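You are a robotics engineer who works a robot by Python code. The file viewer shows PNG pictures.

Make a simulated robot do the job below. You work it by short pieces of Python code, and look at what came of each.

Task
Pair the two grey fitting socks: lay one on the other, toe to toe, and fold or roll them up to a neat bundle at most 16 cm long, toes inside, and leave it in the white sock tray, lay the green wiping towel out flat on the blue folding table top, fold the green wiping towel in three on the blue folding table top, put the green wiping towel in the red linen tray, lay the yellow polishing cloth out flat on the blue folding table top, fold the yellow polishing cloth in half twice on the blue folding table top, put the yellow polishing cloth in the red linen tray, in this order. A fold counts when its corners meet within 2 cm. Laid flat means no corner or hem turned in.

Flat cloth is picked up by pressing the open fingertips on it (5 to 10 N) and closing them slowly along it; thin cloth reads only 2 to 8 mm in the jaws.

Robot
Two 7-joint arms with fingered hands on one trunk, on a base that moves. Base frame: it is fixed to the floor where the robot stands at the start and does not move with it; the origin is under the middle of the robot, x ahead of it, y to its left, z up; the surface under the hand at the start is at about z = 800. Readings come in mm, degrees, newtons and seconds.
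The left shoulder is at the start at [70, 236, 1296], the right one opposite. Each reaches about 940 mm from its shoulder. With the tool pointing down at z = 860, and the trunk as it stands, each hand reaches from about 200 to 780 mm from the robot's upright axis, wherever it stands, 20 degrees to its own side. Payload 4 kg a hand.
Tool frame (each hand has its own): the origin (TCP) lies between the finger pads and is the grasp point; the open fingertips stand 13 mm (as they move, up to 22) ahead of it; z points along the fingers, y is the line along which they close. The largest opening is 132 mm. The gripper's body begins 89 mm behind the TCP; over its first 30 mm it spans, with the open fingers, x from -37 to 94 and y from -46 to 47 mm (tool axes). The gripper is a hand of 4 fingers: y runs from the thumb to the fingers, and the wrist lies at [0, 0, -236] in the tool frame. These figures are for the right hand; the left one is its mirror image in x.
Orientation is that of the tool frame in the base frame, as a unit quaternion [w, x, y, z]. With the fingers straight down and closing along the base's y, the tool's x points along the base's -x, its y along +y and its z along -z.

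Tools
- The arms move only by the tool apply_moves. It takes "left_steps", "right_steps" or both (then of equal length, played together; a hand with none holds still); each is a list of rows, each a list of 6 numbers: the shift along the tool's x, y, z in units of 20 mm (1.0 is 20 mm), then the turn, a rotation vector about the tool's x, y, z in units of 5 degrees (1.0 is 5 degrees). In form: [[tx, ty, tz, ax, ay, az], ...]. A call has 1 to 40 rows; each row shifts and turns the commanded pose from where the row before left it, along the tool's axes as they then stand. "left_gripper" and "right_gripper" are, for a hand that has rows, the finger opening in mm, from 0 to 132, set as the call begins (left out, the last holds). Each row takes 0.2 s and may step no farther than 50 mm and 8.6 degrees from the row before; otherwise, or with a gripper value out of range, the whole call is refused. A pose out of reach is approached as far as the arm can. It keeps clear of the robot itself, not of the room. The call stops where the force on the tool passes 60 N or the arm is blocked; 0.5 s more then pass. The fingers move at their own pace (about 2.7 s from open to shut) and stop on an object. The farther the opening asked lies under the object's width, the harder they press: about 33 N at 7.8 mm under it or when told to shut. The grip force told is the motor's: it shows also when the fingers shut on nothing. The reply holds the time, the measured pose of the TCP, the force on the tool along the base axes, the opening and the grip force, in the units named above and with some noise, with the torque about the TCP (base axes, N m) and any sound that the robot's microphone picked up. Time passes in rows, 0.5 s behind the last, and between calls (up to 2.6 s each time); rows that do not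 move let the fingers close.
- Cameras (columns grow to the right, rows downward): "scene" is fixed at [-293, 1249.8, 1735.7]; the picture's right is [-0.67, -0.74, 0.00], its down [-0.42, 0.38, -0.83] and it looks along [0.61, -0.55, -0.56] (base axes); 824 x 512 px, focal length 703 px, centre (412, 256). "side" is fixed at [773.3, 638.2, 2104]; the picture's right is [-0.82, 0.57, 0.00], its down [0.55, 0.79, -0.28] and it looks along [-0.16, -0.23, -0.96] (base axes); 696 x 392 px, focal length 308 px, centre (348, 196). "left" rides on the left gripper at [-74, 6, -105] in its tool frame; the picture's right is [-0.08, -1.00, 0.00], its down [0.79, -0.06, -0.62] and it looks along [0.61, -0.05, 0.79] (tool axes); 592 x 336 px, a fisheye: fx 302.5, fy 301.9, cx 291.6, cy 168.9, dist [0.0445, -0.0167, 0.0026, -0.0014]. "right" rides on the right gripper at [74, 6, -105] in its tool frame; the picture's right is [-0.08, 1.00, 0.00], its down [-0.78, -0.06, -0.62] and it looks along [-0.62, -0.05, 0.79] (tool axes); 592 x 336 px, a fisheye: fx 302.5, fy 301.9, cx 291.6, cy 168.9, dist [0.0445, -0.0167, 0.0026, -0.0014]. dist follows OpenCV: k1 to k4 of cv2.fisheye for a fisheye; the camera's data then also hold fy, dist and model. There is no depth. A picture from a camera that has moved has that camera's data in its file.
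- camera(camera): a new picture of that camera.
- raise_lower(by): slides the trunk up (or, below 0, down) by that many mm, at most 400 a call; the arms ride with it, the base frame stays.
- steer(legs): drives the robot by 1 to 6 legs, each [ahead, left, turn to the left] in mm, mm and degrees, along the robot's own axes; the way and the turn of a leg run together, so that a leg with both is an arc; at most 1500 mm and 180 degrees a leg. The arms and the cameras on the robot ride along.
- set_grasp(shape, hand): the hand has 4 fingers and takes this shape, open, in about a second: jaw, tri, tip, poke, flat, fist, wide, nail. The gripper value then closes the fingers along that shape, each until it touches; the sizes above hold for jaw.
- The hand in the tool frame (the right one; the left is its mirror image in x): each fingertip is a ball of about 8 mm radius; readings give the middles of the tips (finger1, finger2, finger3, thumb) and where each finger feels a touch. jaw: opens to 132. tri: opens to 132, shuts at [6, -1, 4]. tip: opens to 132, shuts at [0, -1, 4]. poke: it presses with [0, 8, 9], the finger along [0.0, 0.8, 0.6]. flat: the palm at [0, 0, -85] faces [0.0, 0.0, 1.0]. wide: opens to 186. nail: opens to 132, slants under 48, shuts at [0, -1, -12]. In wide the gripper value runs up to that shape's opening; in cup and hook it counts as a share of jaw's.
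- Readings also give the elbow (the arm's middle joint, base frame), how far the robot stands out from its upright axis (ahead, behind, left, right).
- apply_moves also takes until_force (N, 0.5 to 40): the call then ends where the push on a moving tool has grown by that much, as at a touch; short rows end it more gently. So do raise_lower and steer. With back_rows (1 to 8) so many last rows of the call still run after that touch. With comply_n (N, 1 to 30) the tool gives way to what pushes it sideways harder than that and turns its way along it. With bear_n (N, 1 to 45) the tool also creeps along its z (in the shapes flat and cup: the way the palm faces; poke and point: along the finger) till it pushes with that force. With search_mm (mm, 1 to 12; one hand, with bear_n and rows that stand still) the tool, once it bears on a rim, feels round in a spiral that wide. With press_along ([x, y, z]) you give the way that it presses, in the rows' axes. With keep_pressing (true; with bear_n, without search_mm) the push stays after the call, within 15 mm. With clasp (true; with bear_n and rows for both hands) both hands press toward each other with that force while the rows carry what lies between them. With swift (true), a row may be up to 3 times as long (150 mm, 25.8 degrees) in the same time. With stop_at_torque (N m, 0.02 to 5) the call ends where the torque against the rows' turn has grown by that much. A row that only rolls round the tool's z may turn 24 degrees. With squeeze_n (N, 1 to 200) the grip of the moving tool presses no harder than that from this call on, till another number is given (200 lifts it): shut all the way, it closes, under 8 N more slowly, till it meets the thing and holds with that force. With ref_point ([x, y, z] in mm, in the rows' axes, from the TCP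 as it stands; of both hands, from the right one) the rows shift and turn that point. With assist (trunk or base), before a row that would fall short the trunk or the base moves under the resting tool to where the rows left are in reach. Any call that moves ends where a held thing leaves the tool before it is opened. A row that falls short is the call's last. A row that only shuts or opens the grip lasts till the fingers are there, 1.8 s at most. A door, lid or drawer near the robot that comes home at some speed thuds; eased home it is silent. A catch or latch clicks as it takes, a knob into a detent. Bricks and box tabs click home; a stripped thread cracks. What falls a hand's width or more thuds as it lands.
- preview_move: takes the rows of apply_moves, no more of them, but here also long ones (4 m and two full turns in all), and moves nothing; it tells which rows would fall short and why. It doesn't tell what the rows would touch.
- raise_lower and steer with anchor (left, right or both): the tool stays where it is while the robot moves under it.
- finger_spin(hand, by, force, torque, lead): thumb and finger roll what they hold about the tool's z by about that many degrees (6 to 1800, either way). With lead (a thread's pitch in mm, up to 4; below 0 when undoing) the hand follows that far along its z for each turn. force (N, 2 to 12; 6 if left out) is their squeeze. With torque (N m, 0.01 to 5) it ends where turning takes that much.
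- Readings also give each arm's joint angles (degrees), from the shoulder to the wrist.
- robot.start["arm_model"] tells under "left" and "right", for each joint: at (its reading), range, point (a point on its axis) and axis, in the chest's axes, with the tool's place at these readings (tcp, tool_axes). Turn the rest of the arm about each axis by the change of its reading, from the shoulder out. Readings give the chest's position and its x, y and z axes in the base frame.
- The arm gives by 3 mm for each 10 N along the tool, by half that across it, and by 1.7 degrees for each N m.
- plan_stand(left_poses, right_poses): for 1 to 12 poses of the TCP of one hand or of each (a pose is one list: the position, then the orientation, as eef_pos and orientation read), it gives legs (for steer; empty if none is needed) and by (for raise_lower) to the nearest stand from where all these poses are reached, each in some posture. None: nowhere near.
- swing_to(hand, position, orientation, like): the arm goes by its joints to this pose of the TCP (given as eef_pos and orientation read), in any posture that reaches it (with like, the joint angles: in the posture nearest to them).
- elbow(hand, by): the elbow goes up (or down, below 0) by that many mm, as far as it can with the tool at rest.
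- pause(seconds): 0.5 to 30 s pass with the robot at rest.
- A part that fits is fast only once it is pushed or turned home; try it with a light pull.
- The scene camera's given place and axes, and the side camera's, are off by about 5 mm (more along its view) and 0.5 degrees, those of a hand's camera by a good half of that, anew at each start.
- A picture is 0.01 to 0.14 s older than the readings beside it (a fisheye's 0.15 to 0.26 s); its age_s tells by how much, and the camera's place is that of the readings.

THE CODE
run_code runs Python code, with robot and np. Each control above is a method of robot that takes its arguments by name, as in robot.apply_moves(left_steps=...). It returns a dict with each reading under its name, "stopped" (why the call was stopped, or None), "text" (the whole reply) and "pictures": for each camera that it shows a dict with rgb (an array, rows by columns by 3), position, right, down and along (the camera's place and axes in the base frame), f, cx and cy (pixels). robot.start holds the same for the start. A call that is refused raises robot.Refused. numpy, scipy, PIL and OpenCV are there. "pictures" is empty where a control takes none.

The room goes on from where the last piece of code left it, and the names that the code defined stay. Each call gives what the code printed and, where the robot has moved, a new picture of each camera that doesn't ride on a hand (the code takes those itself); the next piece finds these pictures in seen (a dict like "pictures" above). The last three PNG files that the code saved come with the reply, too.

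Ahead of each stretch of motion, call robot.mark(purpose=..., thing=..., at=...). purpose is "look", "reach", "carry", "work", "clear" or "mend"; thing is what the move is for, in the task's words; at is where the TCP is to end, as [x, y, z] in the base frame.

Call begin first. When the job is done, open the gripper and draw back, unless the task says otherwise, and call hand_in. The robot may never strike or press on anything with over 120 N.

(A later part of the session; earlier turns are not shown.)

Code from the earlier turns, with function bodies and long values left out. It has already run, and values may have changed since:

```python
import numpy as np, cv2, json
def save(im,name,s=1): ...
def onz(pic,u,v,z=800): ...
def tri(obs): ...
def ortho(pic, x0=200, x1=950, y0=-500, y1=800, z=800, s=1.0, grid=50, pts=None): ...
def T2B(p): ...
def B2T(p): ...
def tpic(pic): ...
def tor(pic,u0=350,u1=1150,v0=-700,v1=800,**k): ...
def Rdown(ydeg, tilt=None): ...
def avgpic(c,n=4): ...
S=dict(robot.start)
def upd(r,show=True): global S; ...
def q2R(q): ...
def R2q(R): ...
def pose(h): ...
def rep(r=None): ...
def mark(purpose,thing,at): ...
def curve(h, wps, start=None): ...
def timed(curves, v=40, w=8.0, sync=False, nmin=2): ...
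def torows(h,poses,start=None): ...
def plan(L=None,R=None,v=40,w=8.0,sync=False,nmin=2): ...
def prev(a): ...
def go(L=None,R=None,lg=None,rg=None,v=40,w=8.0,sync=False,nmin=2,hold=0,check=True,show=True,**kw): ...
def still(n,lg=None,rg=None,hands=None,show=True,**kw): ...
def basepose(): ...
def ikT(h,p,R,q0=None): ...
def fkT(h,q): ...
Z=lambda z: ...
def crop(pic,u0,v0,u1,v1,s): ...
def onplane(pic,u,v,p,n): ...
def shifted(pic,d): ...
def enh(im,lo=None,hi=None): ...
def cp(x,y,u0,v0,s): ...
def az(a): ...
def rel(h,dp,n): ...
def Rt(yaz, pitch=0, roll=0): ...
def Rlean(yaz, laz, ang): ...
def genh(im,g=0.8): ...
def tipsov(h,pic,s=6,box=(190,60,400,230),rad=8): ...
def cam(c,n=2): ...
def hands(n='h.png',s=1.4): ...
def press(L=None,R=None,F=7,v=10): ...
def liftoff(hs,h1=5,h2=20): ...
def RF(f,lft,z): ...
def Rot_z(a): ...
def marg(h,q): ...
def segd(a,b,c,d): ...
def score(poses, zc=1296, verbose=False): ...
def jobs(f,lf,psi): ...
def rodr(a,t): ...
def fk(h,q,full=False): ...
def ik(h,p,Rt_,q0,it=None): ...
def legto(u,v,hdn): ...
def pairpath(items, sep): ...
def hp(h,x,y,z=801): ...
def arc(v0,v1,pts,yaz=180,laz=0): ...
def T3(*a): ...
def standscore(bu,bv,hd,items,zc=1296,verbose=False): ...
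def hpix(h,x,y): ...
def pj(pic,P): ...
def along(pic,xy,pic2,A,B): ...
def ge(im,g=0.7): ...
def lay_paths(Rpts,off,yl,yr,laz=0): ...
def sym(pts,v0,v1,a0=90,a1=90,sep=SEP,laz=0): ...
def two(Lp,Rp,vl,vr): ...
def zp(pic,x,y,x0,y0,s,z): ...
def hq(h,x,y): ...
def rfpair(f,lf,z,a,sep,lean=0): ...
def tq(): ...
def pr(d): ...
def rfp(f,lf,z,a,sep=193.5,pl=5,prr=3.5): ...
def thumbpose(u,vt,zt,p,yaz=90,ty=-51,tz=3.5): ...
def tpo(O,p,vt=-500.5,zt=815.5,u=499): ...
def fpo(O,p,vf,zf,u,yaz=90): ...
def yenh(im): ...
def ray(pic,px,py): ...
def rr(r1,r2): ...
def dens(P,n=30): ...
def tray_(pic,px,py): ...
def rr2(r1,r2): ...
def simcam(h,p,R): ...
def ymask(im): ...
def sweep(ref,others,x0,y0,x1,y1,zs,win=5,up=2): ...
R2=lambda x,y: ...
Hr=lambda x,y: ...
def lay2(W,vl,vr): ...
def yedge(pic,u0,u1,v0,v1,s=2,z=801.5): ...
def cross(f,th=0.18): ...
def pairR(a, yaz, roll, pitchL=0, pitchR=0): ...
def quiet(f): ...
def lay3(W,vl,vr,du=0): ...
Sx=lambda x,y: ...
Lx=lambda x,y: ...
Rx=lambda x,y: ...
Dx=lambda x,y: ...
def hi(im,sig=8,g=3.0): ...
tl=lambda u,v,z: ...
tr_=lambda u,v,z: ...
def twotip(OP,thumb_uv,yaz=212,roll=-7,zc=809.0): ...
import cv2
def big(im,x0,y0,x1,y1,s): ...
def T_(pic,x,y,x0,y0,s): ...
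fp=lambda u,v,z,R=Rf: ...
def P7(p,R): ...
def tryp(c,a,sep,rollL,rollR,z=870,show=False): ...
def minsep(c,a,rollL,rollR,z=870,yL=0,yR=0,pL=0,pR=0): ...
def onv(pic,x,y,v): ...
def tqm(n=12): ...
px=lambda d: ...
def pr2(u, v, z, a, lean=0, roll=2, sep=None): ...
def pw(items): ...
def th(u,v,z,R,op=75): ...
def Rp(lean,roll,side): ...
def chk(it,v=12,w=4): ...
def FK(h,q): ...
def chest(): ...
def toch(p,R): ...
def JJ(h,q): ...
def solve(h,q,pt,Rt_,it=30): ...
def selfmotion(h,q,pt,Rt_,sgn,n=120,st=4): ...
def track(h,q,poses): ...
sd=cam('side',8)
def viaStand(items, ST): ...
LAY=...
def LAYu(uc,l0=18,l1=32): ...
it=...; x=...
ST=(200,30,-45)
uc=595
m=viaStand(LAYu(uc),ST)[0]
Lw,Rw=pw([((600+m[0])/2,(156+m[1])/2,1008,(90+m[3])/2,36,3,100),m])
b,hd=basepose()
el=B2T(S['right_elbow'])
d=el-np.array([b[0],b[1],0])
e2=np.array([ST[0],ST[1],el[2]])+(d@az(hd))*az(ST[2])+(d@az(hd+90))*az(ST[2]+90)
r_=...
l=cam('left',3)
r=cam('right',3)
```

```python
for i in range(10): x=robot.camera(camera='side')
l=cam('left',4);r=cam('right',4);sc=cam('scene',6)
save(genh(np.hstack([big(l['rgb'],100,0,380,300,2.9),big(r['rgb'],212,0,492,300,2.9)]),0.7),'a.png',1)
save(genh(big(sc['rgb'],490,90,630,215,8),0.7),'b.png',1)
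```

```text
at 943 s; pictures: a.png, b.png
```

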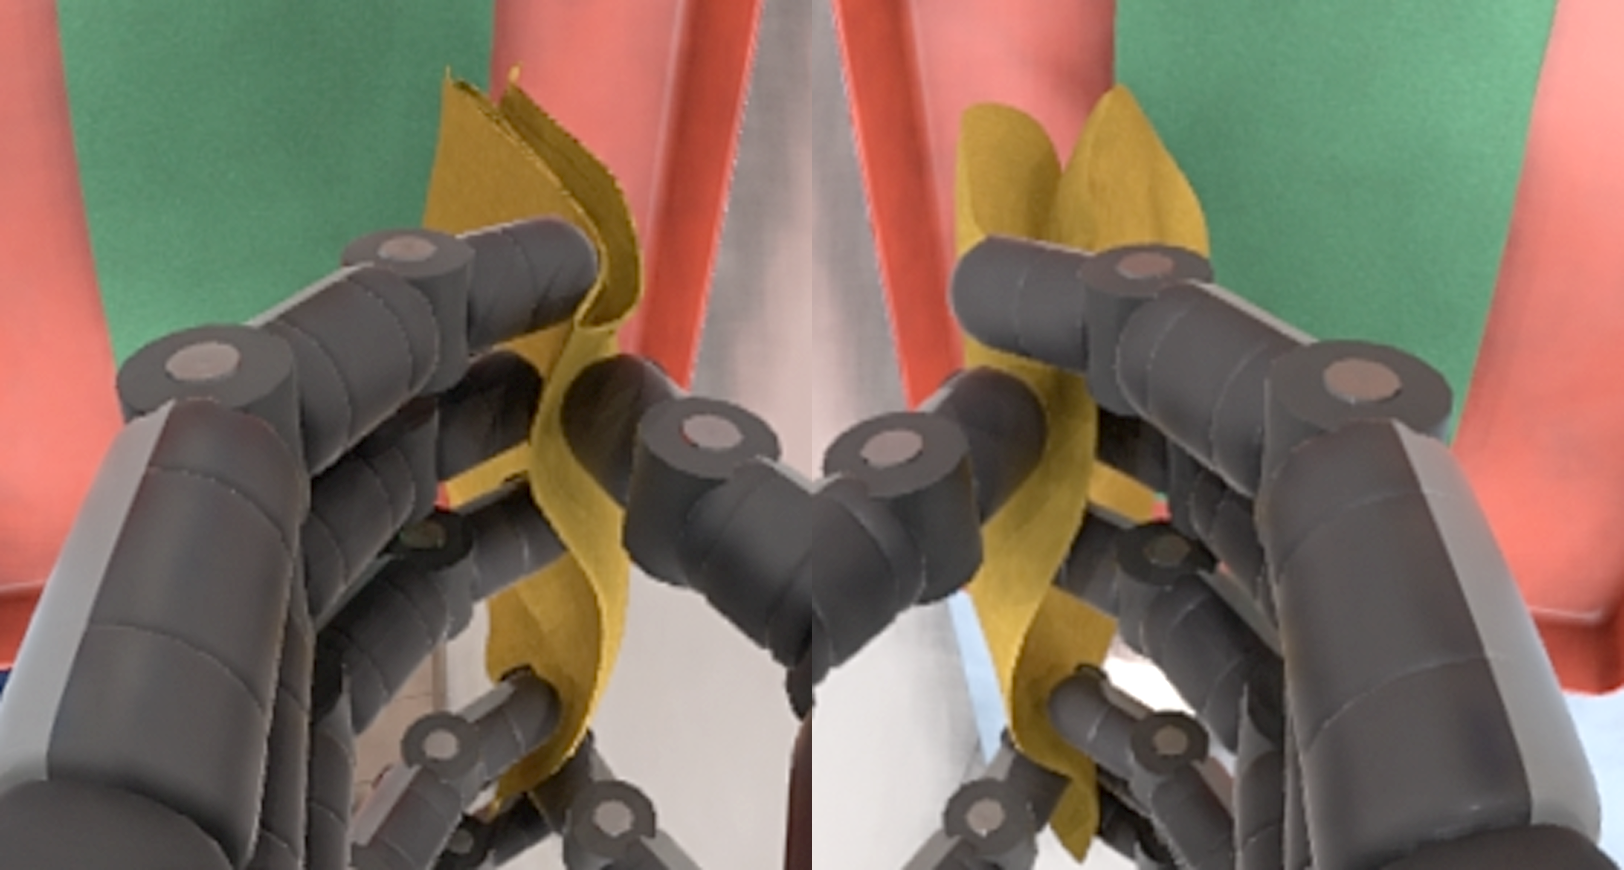

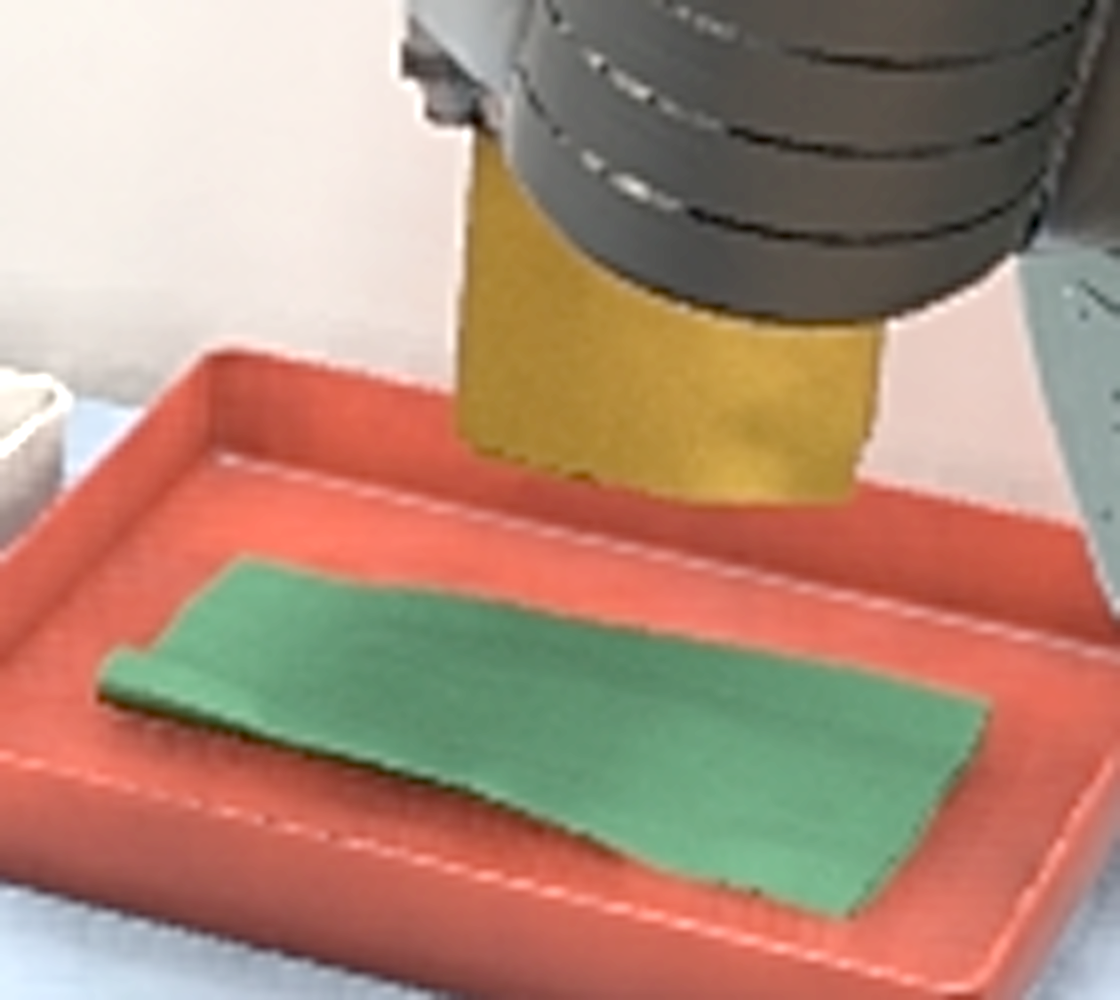

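```python
print('A hem corner',rr2(T_(l,447,68,100,0,2.9),T_(sc,462,447,490,90,8)))
print('A crease corner',rr2(T_(r,1122-812,84,212,0,2.9),T_(sc,852,500,490,90,8)))
def lineplane(picA,pa,pb,picB,pc):
    o,d1=T_(picA,*pa);_,d2=T_(picA,*pb);n=np.cross(d1,d2);o2,d=T_(picB,*pc);return (o2+d*((o-o2)@n)/(d@n)).round(1)
for x,y in [(300,565),(420,590),(520,606),(700,640),(900,678)]:
    print('far edge',lineplane(l,(497,5,100,0,2.9),(490,90,100,0,2.9),sc,(x,y,490,90,8)),lineplane(r,(1115-812,5,212,0,2.9),(1114-812,80,212,0,2.9),sc,(x,y,490,90,8)))
for x,y in [(250,725),(400,770),(560,825),(700,880)]:
    print('near edge',lineplane(l,(58,5,100,0,2.9),(118,365,100,0,2.9),sc,(x,y,490,90,8)),lineplane(r,(1558-812,5,212,0,2.9),(1455-812,440,212,0,2.9),sc,(x,y,490,90,8)))
```

```text
A hem corner (array([ 661.5, -478. ,  882.1]), 6.4)
A crease corner (array([ 526. , -483.2,  892.7]), 6.1)
far edge [ 722.7 -510.4  808.7] [ 724.8 -516.8  805.4]
far edge [ 676.4 -508.4  810.4] [ 677.9 -513.6  807.8]
far edge [ 638.5 -506.3  814. ] [ 639.7 -510.5  811.8]
far edge [ 572.  -503.1  818. ] [ 572.6 -505.6  816.7]
far edge [ 500.3 -499.8  822.2] [ 500.4 -500.4  821.9]
near edge [ 688.  -364.3  820.7] [ 688.  -364.3  820.7]
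near edge [ 633.3 -362.8  818. ] [ 633.1 -362.1  818.4]
near edge [ 575.8 -360.7  812.9] [ 575.5 -359.3  813.6]
near edge [ 526.1 -358.4  806.2] [ 525.6 -356.4  807.4]
at 943 s; pictures: none, as the robot has not moved
```

```python
mark('carry','yellow polishing cloth',(uc+51,-358,842))
W=[(-488,990,18,3,100),(-497,964,18,2.5,101),(-489,950,19,2,102),(-442,930,23,2,102),(-402,888,28,2,102.5),(-377,853,32,2,102.5),(-368,844,32,2,102.5),(-358,842.5,32,2,102.5)]
it=[(uc,v,z,0,ln,ro,sp) for v,z,ln,ro,sp in W]
print(chk(it+[(uc,-325,850,0,32,2,102)],9,4))
Lw,Rw=pw(it)
r_=go(Lw,Rw,v=9,w=4,sync=True,hold=1)
l=cam('left',5);r=cam('right',5);sc=cam('scene',6);sd=cam('side',6)
save(genh(np.hstack([l['rgb'],r['rgb']]),0.8),'h.png',1.4)
save(hi(big(l['rgb'],290,20,470,150,8),20,2),'a.png',1)
save(np.hstack([tor(sd,460,770,-560,-290,s=2.8,z=815,grid=20),tor(l,460,770,-560,-290,s=2.8,z=815,grid=20)]),'b.png',1)
```

```text
(34, 'OK')
t 949.9 stopped: None
   > left joints allow a turn about the tool's z of: [110.0, -320.0]
   > right joints allow a turn about the tool's z of: [120.0, -230.0]
   > stops so far: 1, the hardest at 92 N
  left [ 646.5 -357.4  842.5] yaz 89.9 z [-0.04 -0.53 -0.85] F [-1.9 -0.5 -0.2] open 0.0 grip 10.0 q [82, 31, -115, 95, -29, -15, -80]
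  right [ 545.7 -356.8  842.4] yaz 89.9 z [ 0.04 -0.53 -0.85] F [ 3.1  0.4 -0.1] open 0.0 grip 10.0 q [90, -11, -127, 86, -78, -18, 56]
at 950 s; pictures: scene, side, h.png, a.png, b.png
```

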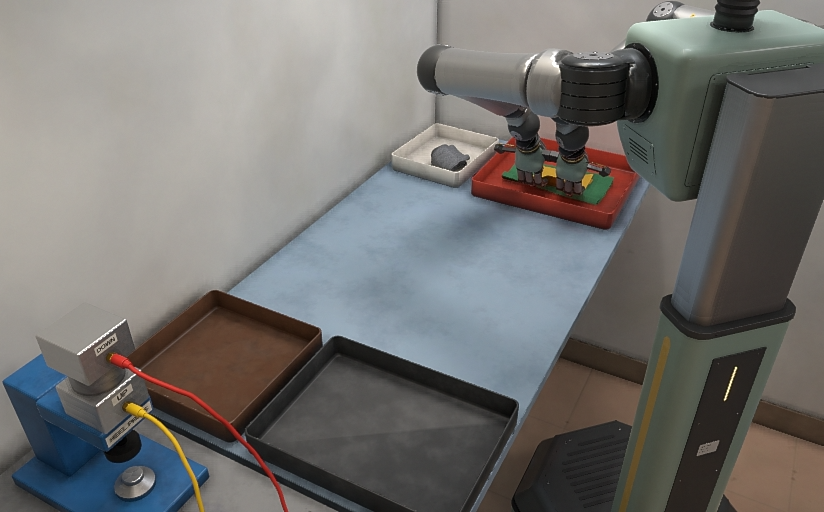

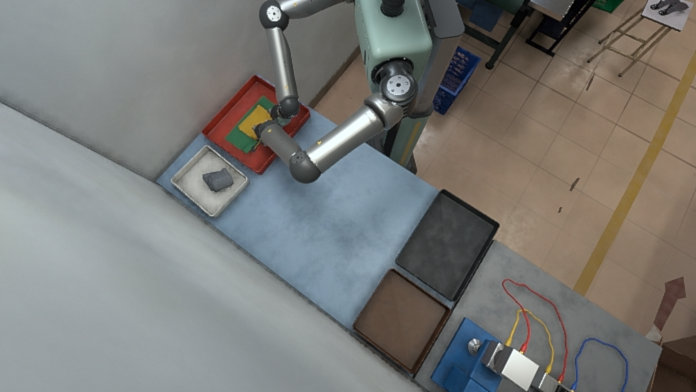

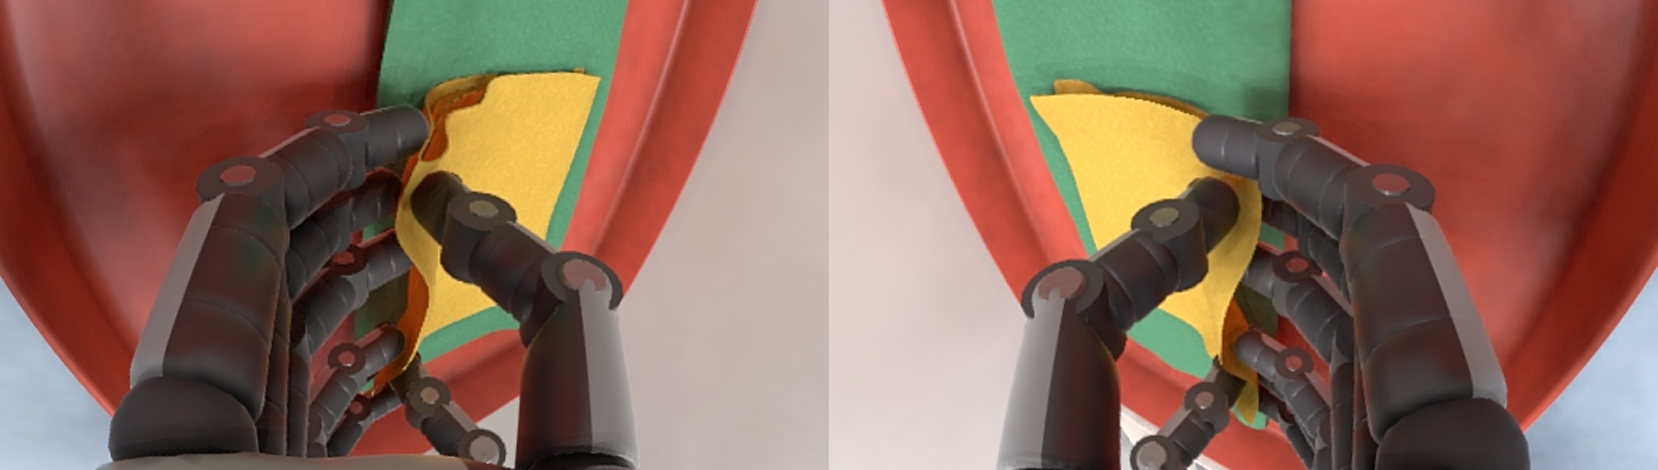

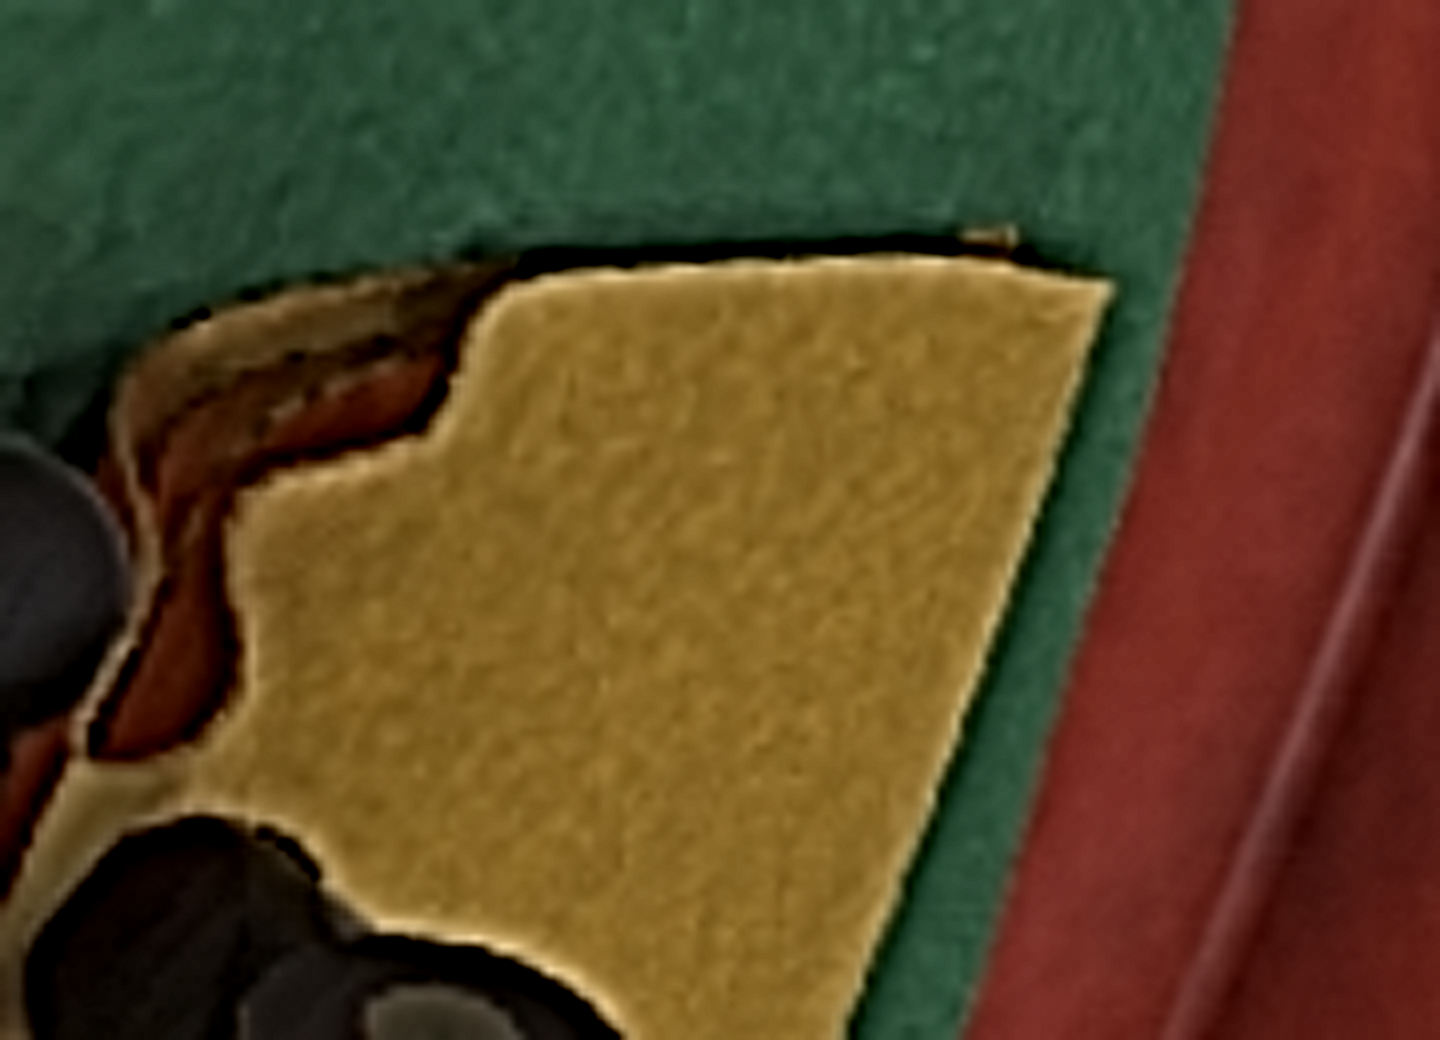

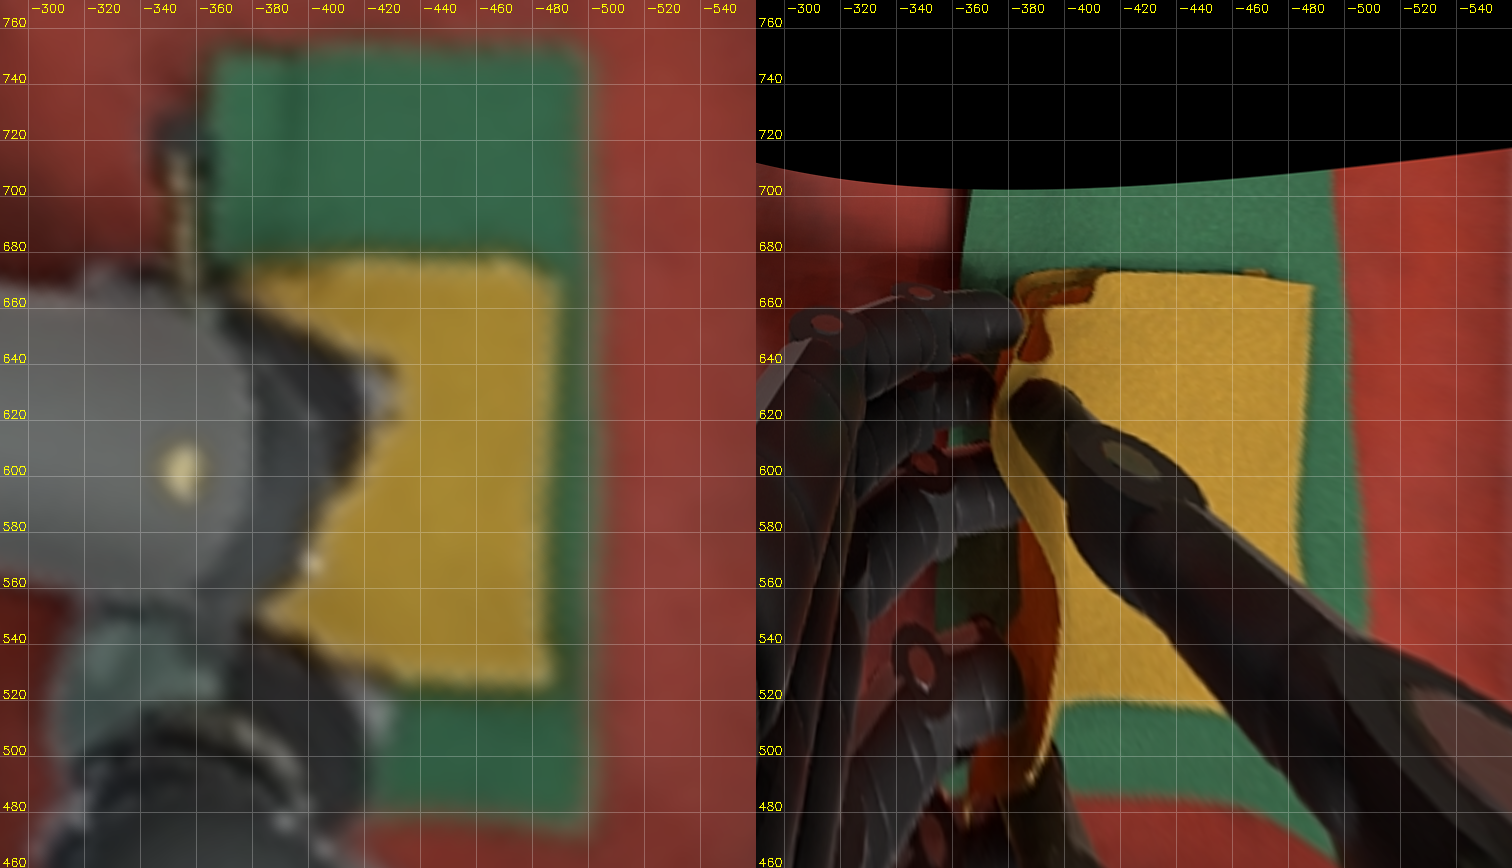

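```python
mark('clear','yellow polishing cloth',(uc+51,-325,880))
r_=still(4,lg=20,rg=20,squeeze_n=10,show=False)
Lw,Rw=pw([(uc+1,-343,843,0,32,2,102)])
r_=go(Lw,Rw,v=5,sync=True,hold=1,until_force=6)
l=cam('left',3);r=cam('right',3)
save(genh(np.hstack([l['rgb'],r['rgb']]),0.8),'h.png',1.4)
```

```text
t 952.8 stopped: None
   > left joints allow a turn about the tool's z of: [110.0, -320.0]
   > right joints allow a turn about the tool's z of: [110.0, -230.0]
   > stops so far: 1, the hardest at 92 N
  left [ 647.6 -341.4  841.8] yaz 90.0 z [-0.04 -0.53 -0.85] F [ 0.7 -0.2 -0.1] open 20.4 grip 0.1 q [82, 34, -116, 98, -28, -16, -80]
  right [ 544.2 -344.6  843.7] yaz 90.1 z [ 0.03 -0.53 -0.85] F [-0.2 -0.7 -0.1] open 20.6 grip 0.1 q [90, -13, -127, 86, -79, -18, 58]
at 953 s; pictures: scene, side, h.png
```

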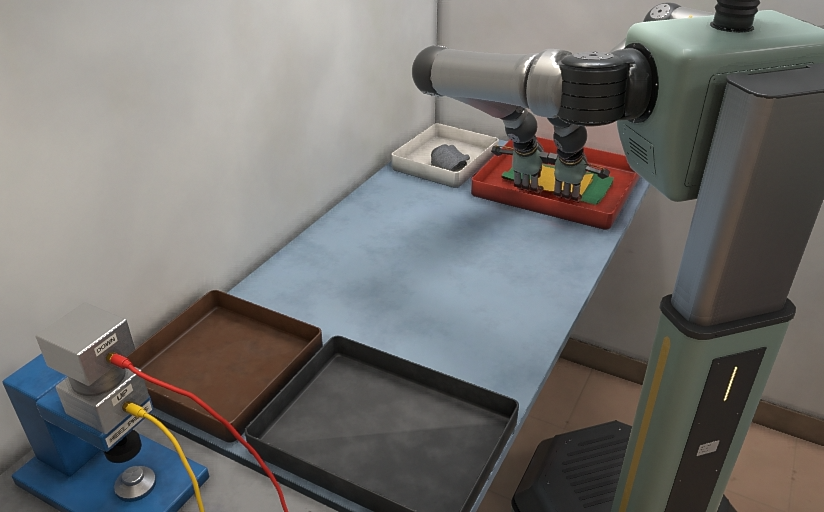

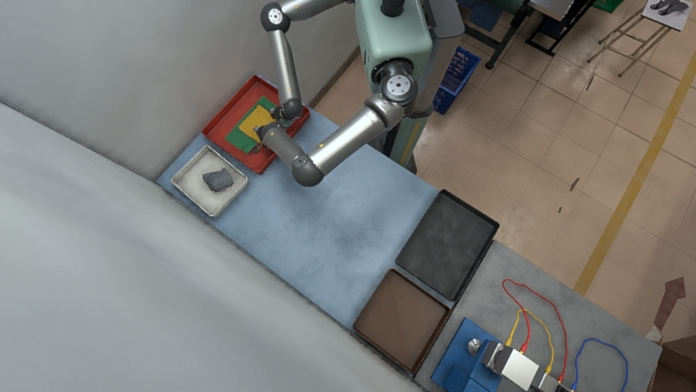

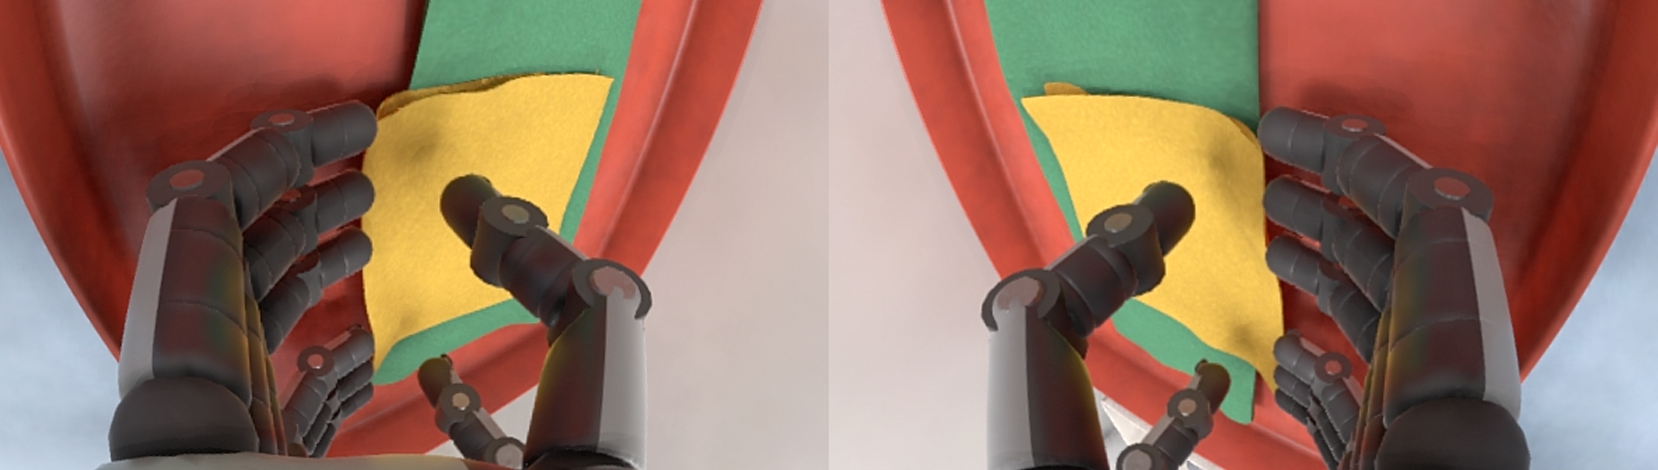

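```python
l0=cam('left',8);r0=cam('right',8)
Lw,Rw=pw([(uc+1,-335,862,0,31,2,103),(uc+2,-335,905,0,24,2,115)])
r_=go(Lw,Rw,v=10,w=4,sync=True,hold=1,until_force=6)
l=cam('left',12);r=cam('right',8);sc=cam('scene',12);sd=cam('side',12)
save(genh(np.hstack([l['rgb'],r['rgb']]),0.8),'h.png',1.4)
save(np.hstack([hi(big(l0['rgb'],380,30,460,90,10),20,2),hi(big(l['rgb'],340,20,420,80,10),20,2)]),'a.png',1)
save(np.hstack([tor(sd,460,770,-560,-290,s=2.8,z=815,grid=20),tor(l,460,770,-560,-290,s=2.8,z=815,grid=20)]),'b.png',1)
```

```text
t 956.2 stopped: None
   > left joints allow a turn about the tool's z of: [120.0, -260.0]
   > right joints allow a turn about the tool's z of: [120.0, -160.0]
   > stops so far: 1, the hardest at 92 N
  left [ 654.7 -337.5  905.6] yaz 90.0 z [-0.03 -0.41 -0.91] F [-1.1 -0.3  0.5] open 20.4 grip 0.0 q [93, 32, -114, 100, -44, -9, -70]
  right [ 540.1 -334.8  904.4] yaz 90.4 z [ 0.03 -0.4  -0.91] F [-0.1  0.  -0.1] open 20.6 grip 0.0 q [102, -7, -123, 97, -74, -7, 57]
at 956 s; pictures: scene, side, h.png, a.png, b.png
```

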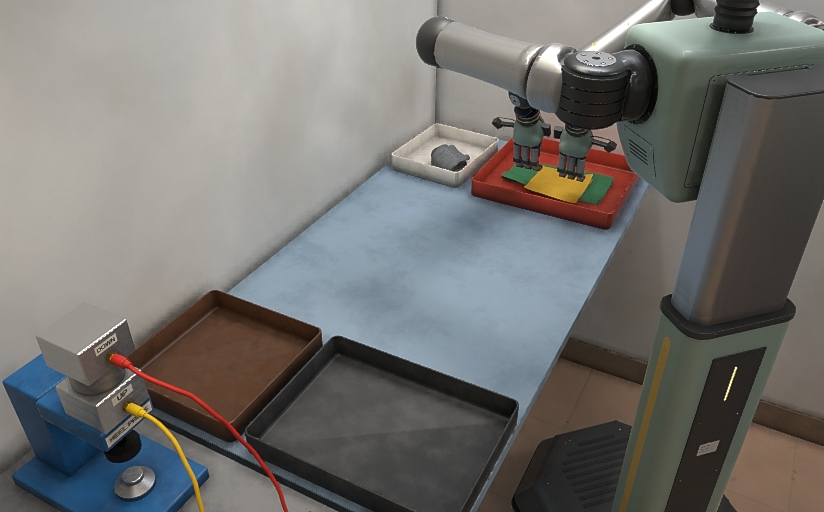

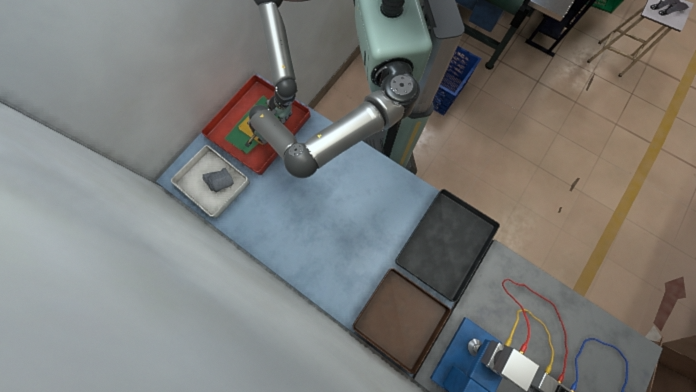

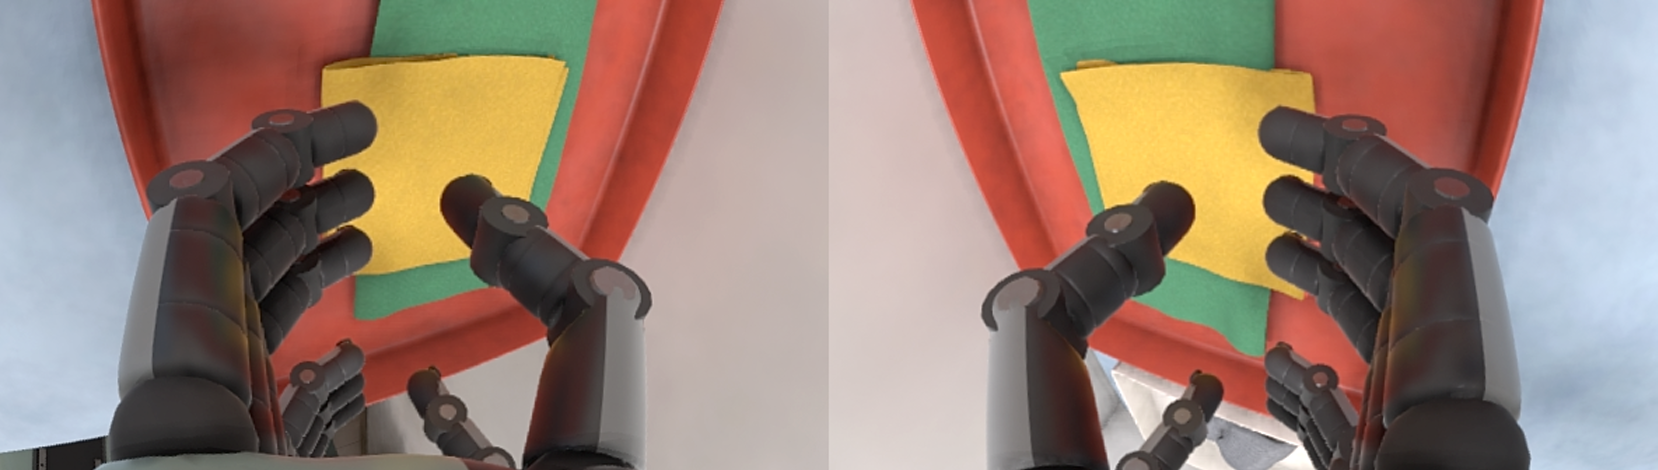

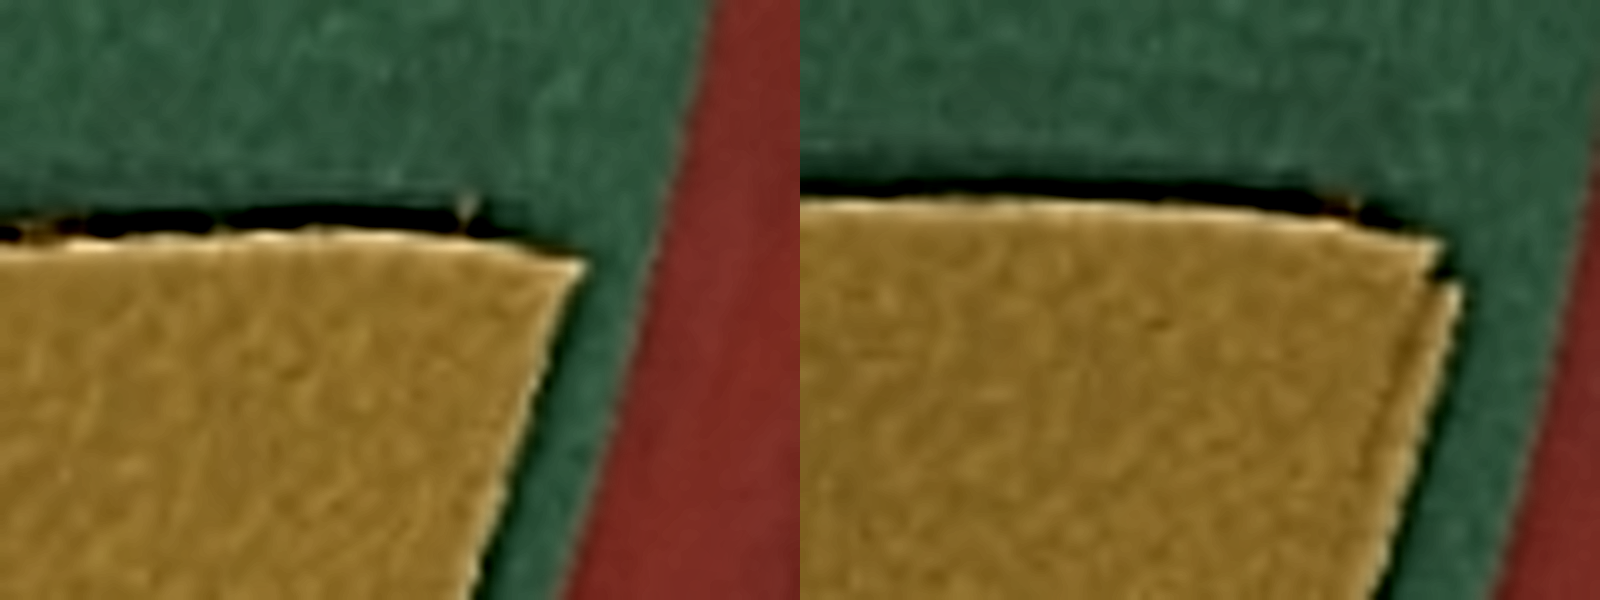

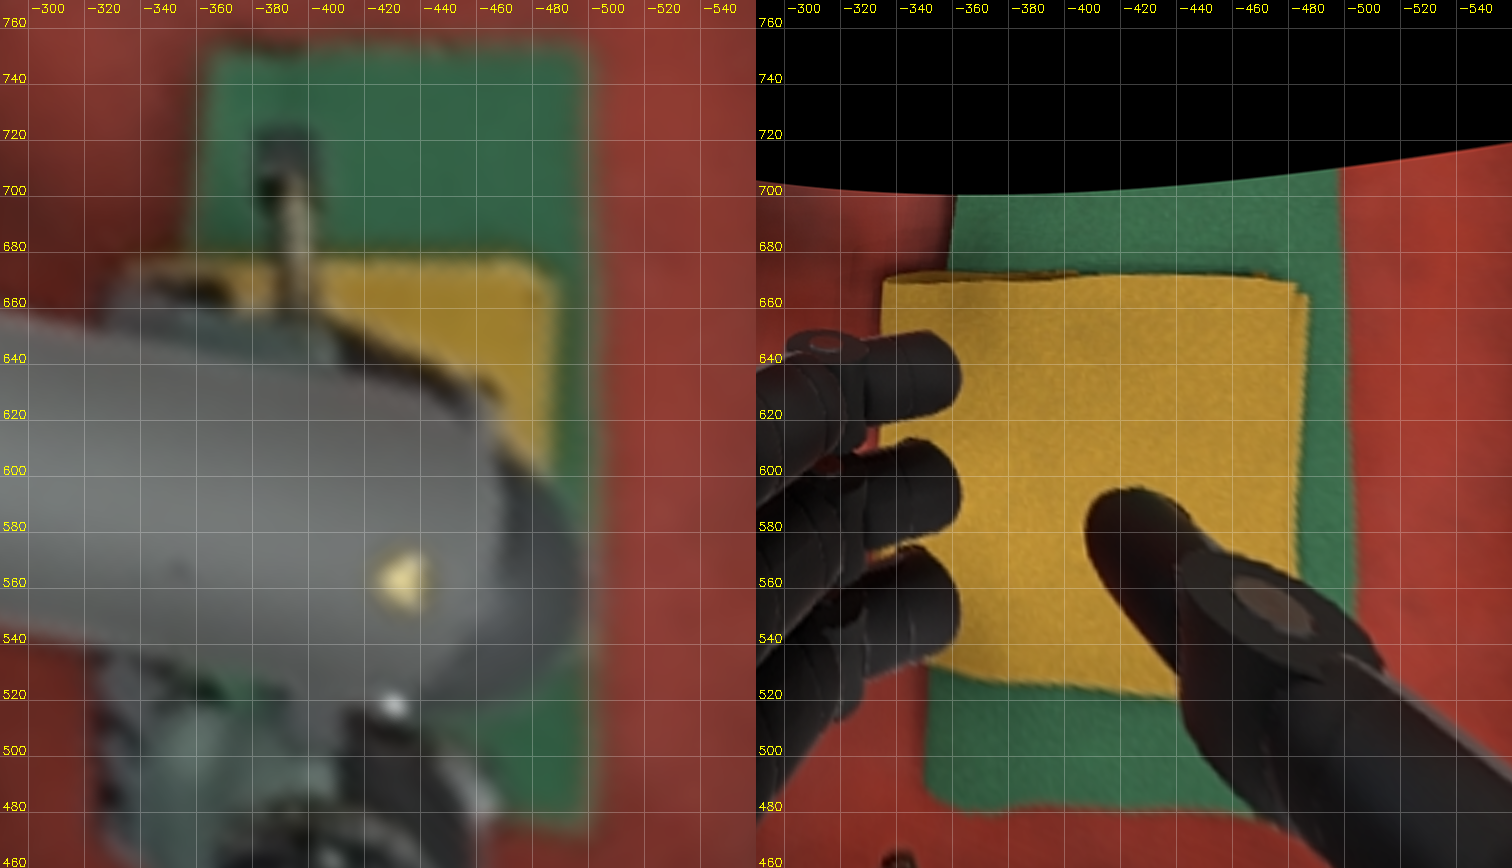

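```python
A=rr2(T_(l0,472,196,380,30,10),T_(l,558,186,340,20,10));B=rr2(T_(l0,590,262,380,30,10),T_(l,646,240,340,20,10))
print('Atop',A,'Btop',B)
for zA in [810,812,815]:
    a_=zp(l,558,186,340,20,10,zA)
    print(zA,a_,[(zB,zp(l,666,284,340,20,10,zB),np.linalg.norm(zp(l,666,284,340,20,10,zB)-a_).round(1)) for zB in [zA+1,zA+3,zA+6]])
print(l0['position'],B2T(l0['position']),B2T(l['position']))
save(np.hstack([genh(big(l0['rgb'],410,40,445,70,22),0.6),genh(big(l['rgb'],380,30,415,60,22),0.6)]),'a.png',1)
save(np.hstack([genh(big(r0['rgb'],125,45,205,105,10),0.7),genh(big(r['rgb'],150,25,230,85,10),0.7)]),'b.png',1)
```

```text
Atop (array([ 672. , -479.2,  807.5]), 1.0) Btop (array([ 670.7, -480.9,  817.6]), 1.3)
810 [ 672.2 -476.7  810. ] [(811, array([ 663.8, -491.6,  811. ]), np.float64(17.1)), (813, array([ 664.5, -489.4,  813. ]), np.float64(15.2)), (816, array([ 665.5, -486.2,  816. ]), np.float64(13.1))]
812 [ 672.8 -474.7  812. ] [(813, array([ 664.5, -489.4,  813. ]), np.float64(16.9)), (815, array([ 665.2, -487.3,  815. ]), np.float64(15.0)), (818, array([ 666.2, -484.1,  818. ]), np.float64(13.0))]
815 [ 673.7 -471.8  815. ] [(816, array([ 665.5, -486.2,  816. ]), np.float64(16.6)), (818, array([ 666.2, -484.1,  818. ]), np.float64(14.7)), (821, array([ 667.3, -480.9,  821. ]), np.float64(12.6))]
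[778.38456 -19.06166 928.26642] [ 724.92275548 -284.13530002  928.26642   ] [ 730.48251213 -290.23183482  999.88796   ]
at 956 s; pictures: a.png, b.png
```

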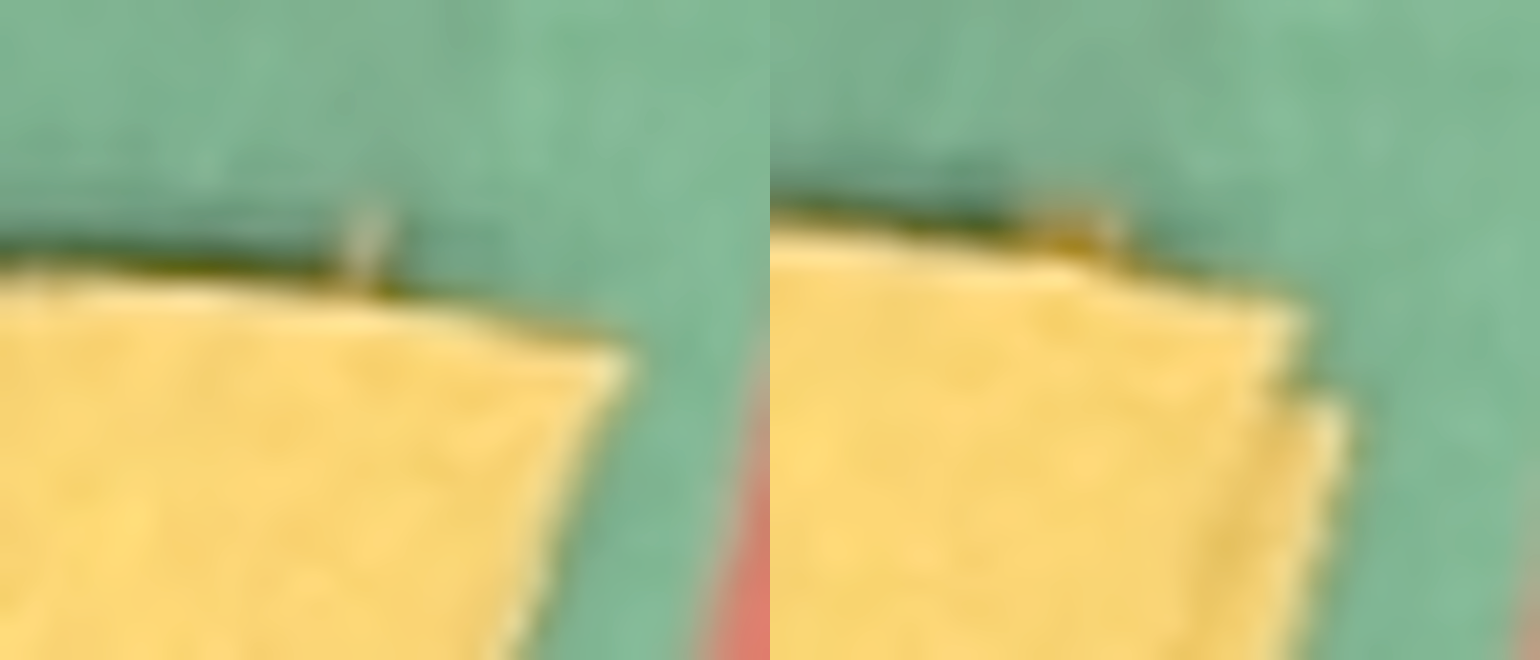

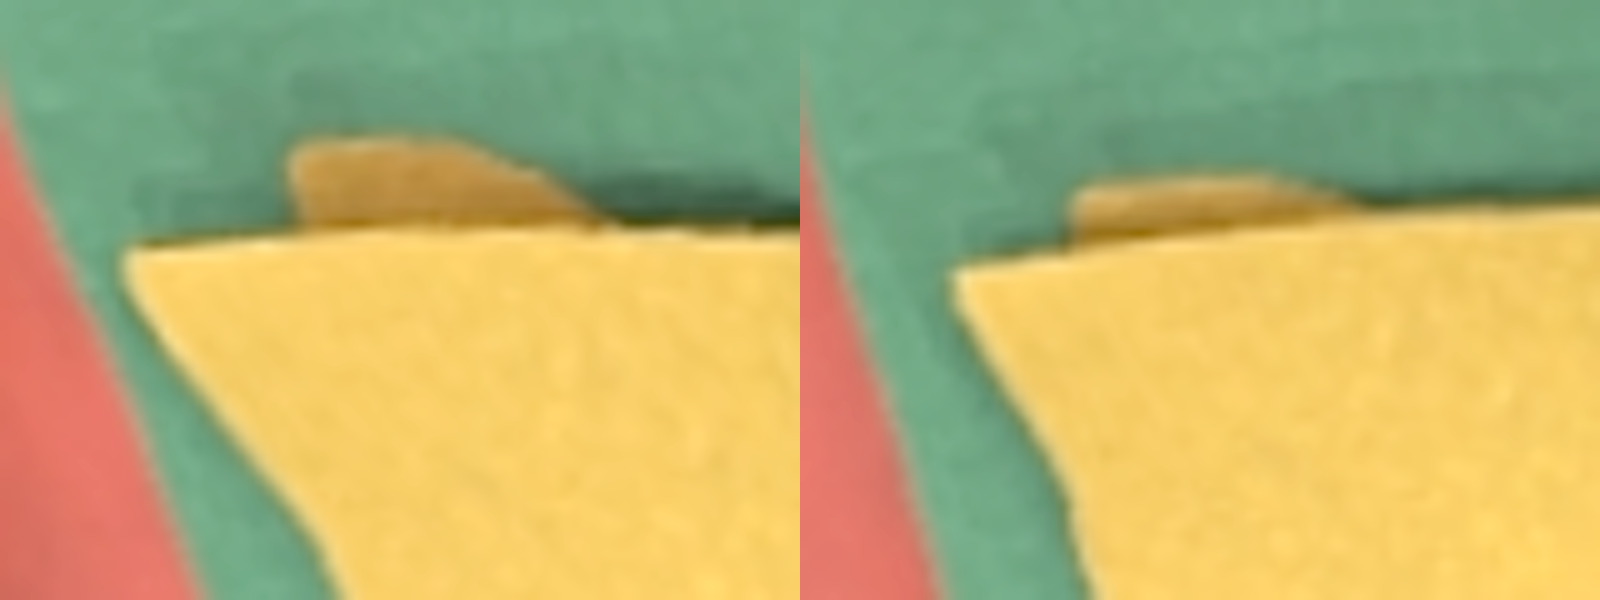

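```python
print('A crease end',rr2(T_(r0,288,152,125,45,10),T_(r,1073-800,190,150,25,10)),'B crease end',rr2(T_(r0,122,252,125,45,10),T_(r,950-800,272,150,25,10)))
pLn=RF(480,150,1010);pRn=RF(440,-70,1005);print(pLn,pRn)
mark('clear','yellow polishing cloth',pLn)
r_=go([(pLn,Rlean(105,-60,12))],[(pRn,Rlean(105,-60,12))],lg=80,rg=80,v=22,sync=True,hold=2)
sd=cam('side',10);sc=cam('scene',10)
save(tor(sd,380,1100,-640,-150,s=1.8,z=812,grid=50),'a.png',1)
save(genh(big(sc['rgb'],380,110,660,235,5.5),0.8),'b.png',1)
s0=robot.start['pictures']
save(np.vstack([np.hstack([s0['side']['rgb'],sd['rgb']]),np.hstack([cv2.resize(s0['scene']['rgb'],(696,432)),cv2.resize(sc['rgb'],(696,432))])]),'c.png',1.15)
```

```text
A crease end (array([ 526.1, -476.8,  814.9]), 0.0) B crease end (array([ 527.8, -477.8,  829.7]), 0.4)
[ 645.47727215 -201.34523779 1010.        ] [ 461.62950904 -328.62445841 1005.        ]
t 959.4 stopped: None
   > left_mean force: [-0.09, -0.05, 0.29]
   > right_mean force: [0.07, 0.09, -0.16]
   > left joints allow a turn about the tool's z of: [140.0, -210.0]
   > right joints allow a turn about the tool's z of: [130.0, -220.0]
   > stops so far: 1, the hardest at 92 N
  left [ 643.2 -201.8 1010.6] yaz 104.9 z [ 0.11 -0.18 -0.98] F [ 0.2 -0.5  0.6] open 78.4 grip 0.1 q [110, 39, -110, 124, -71, -3, -36]
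  right [ 460.  -327.6 1005. ] yaz 104.3 z [ 0.11 -0.19 -0.98] F [-0.1  0.4 -0.4] open 78.7 grip 0.0 q [115, 17, -114, 125, -70, 0, 45]
at 959 s; pictures: scene, side, a.png, b.png, c.png
```

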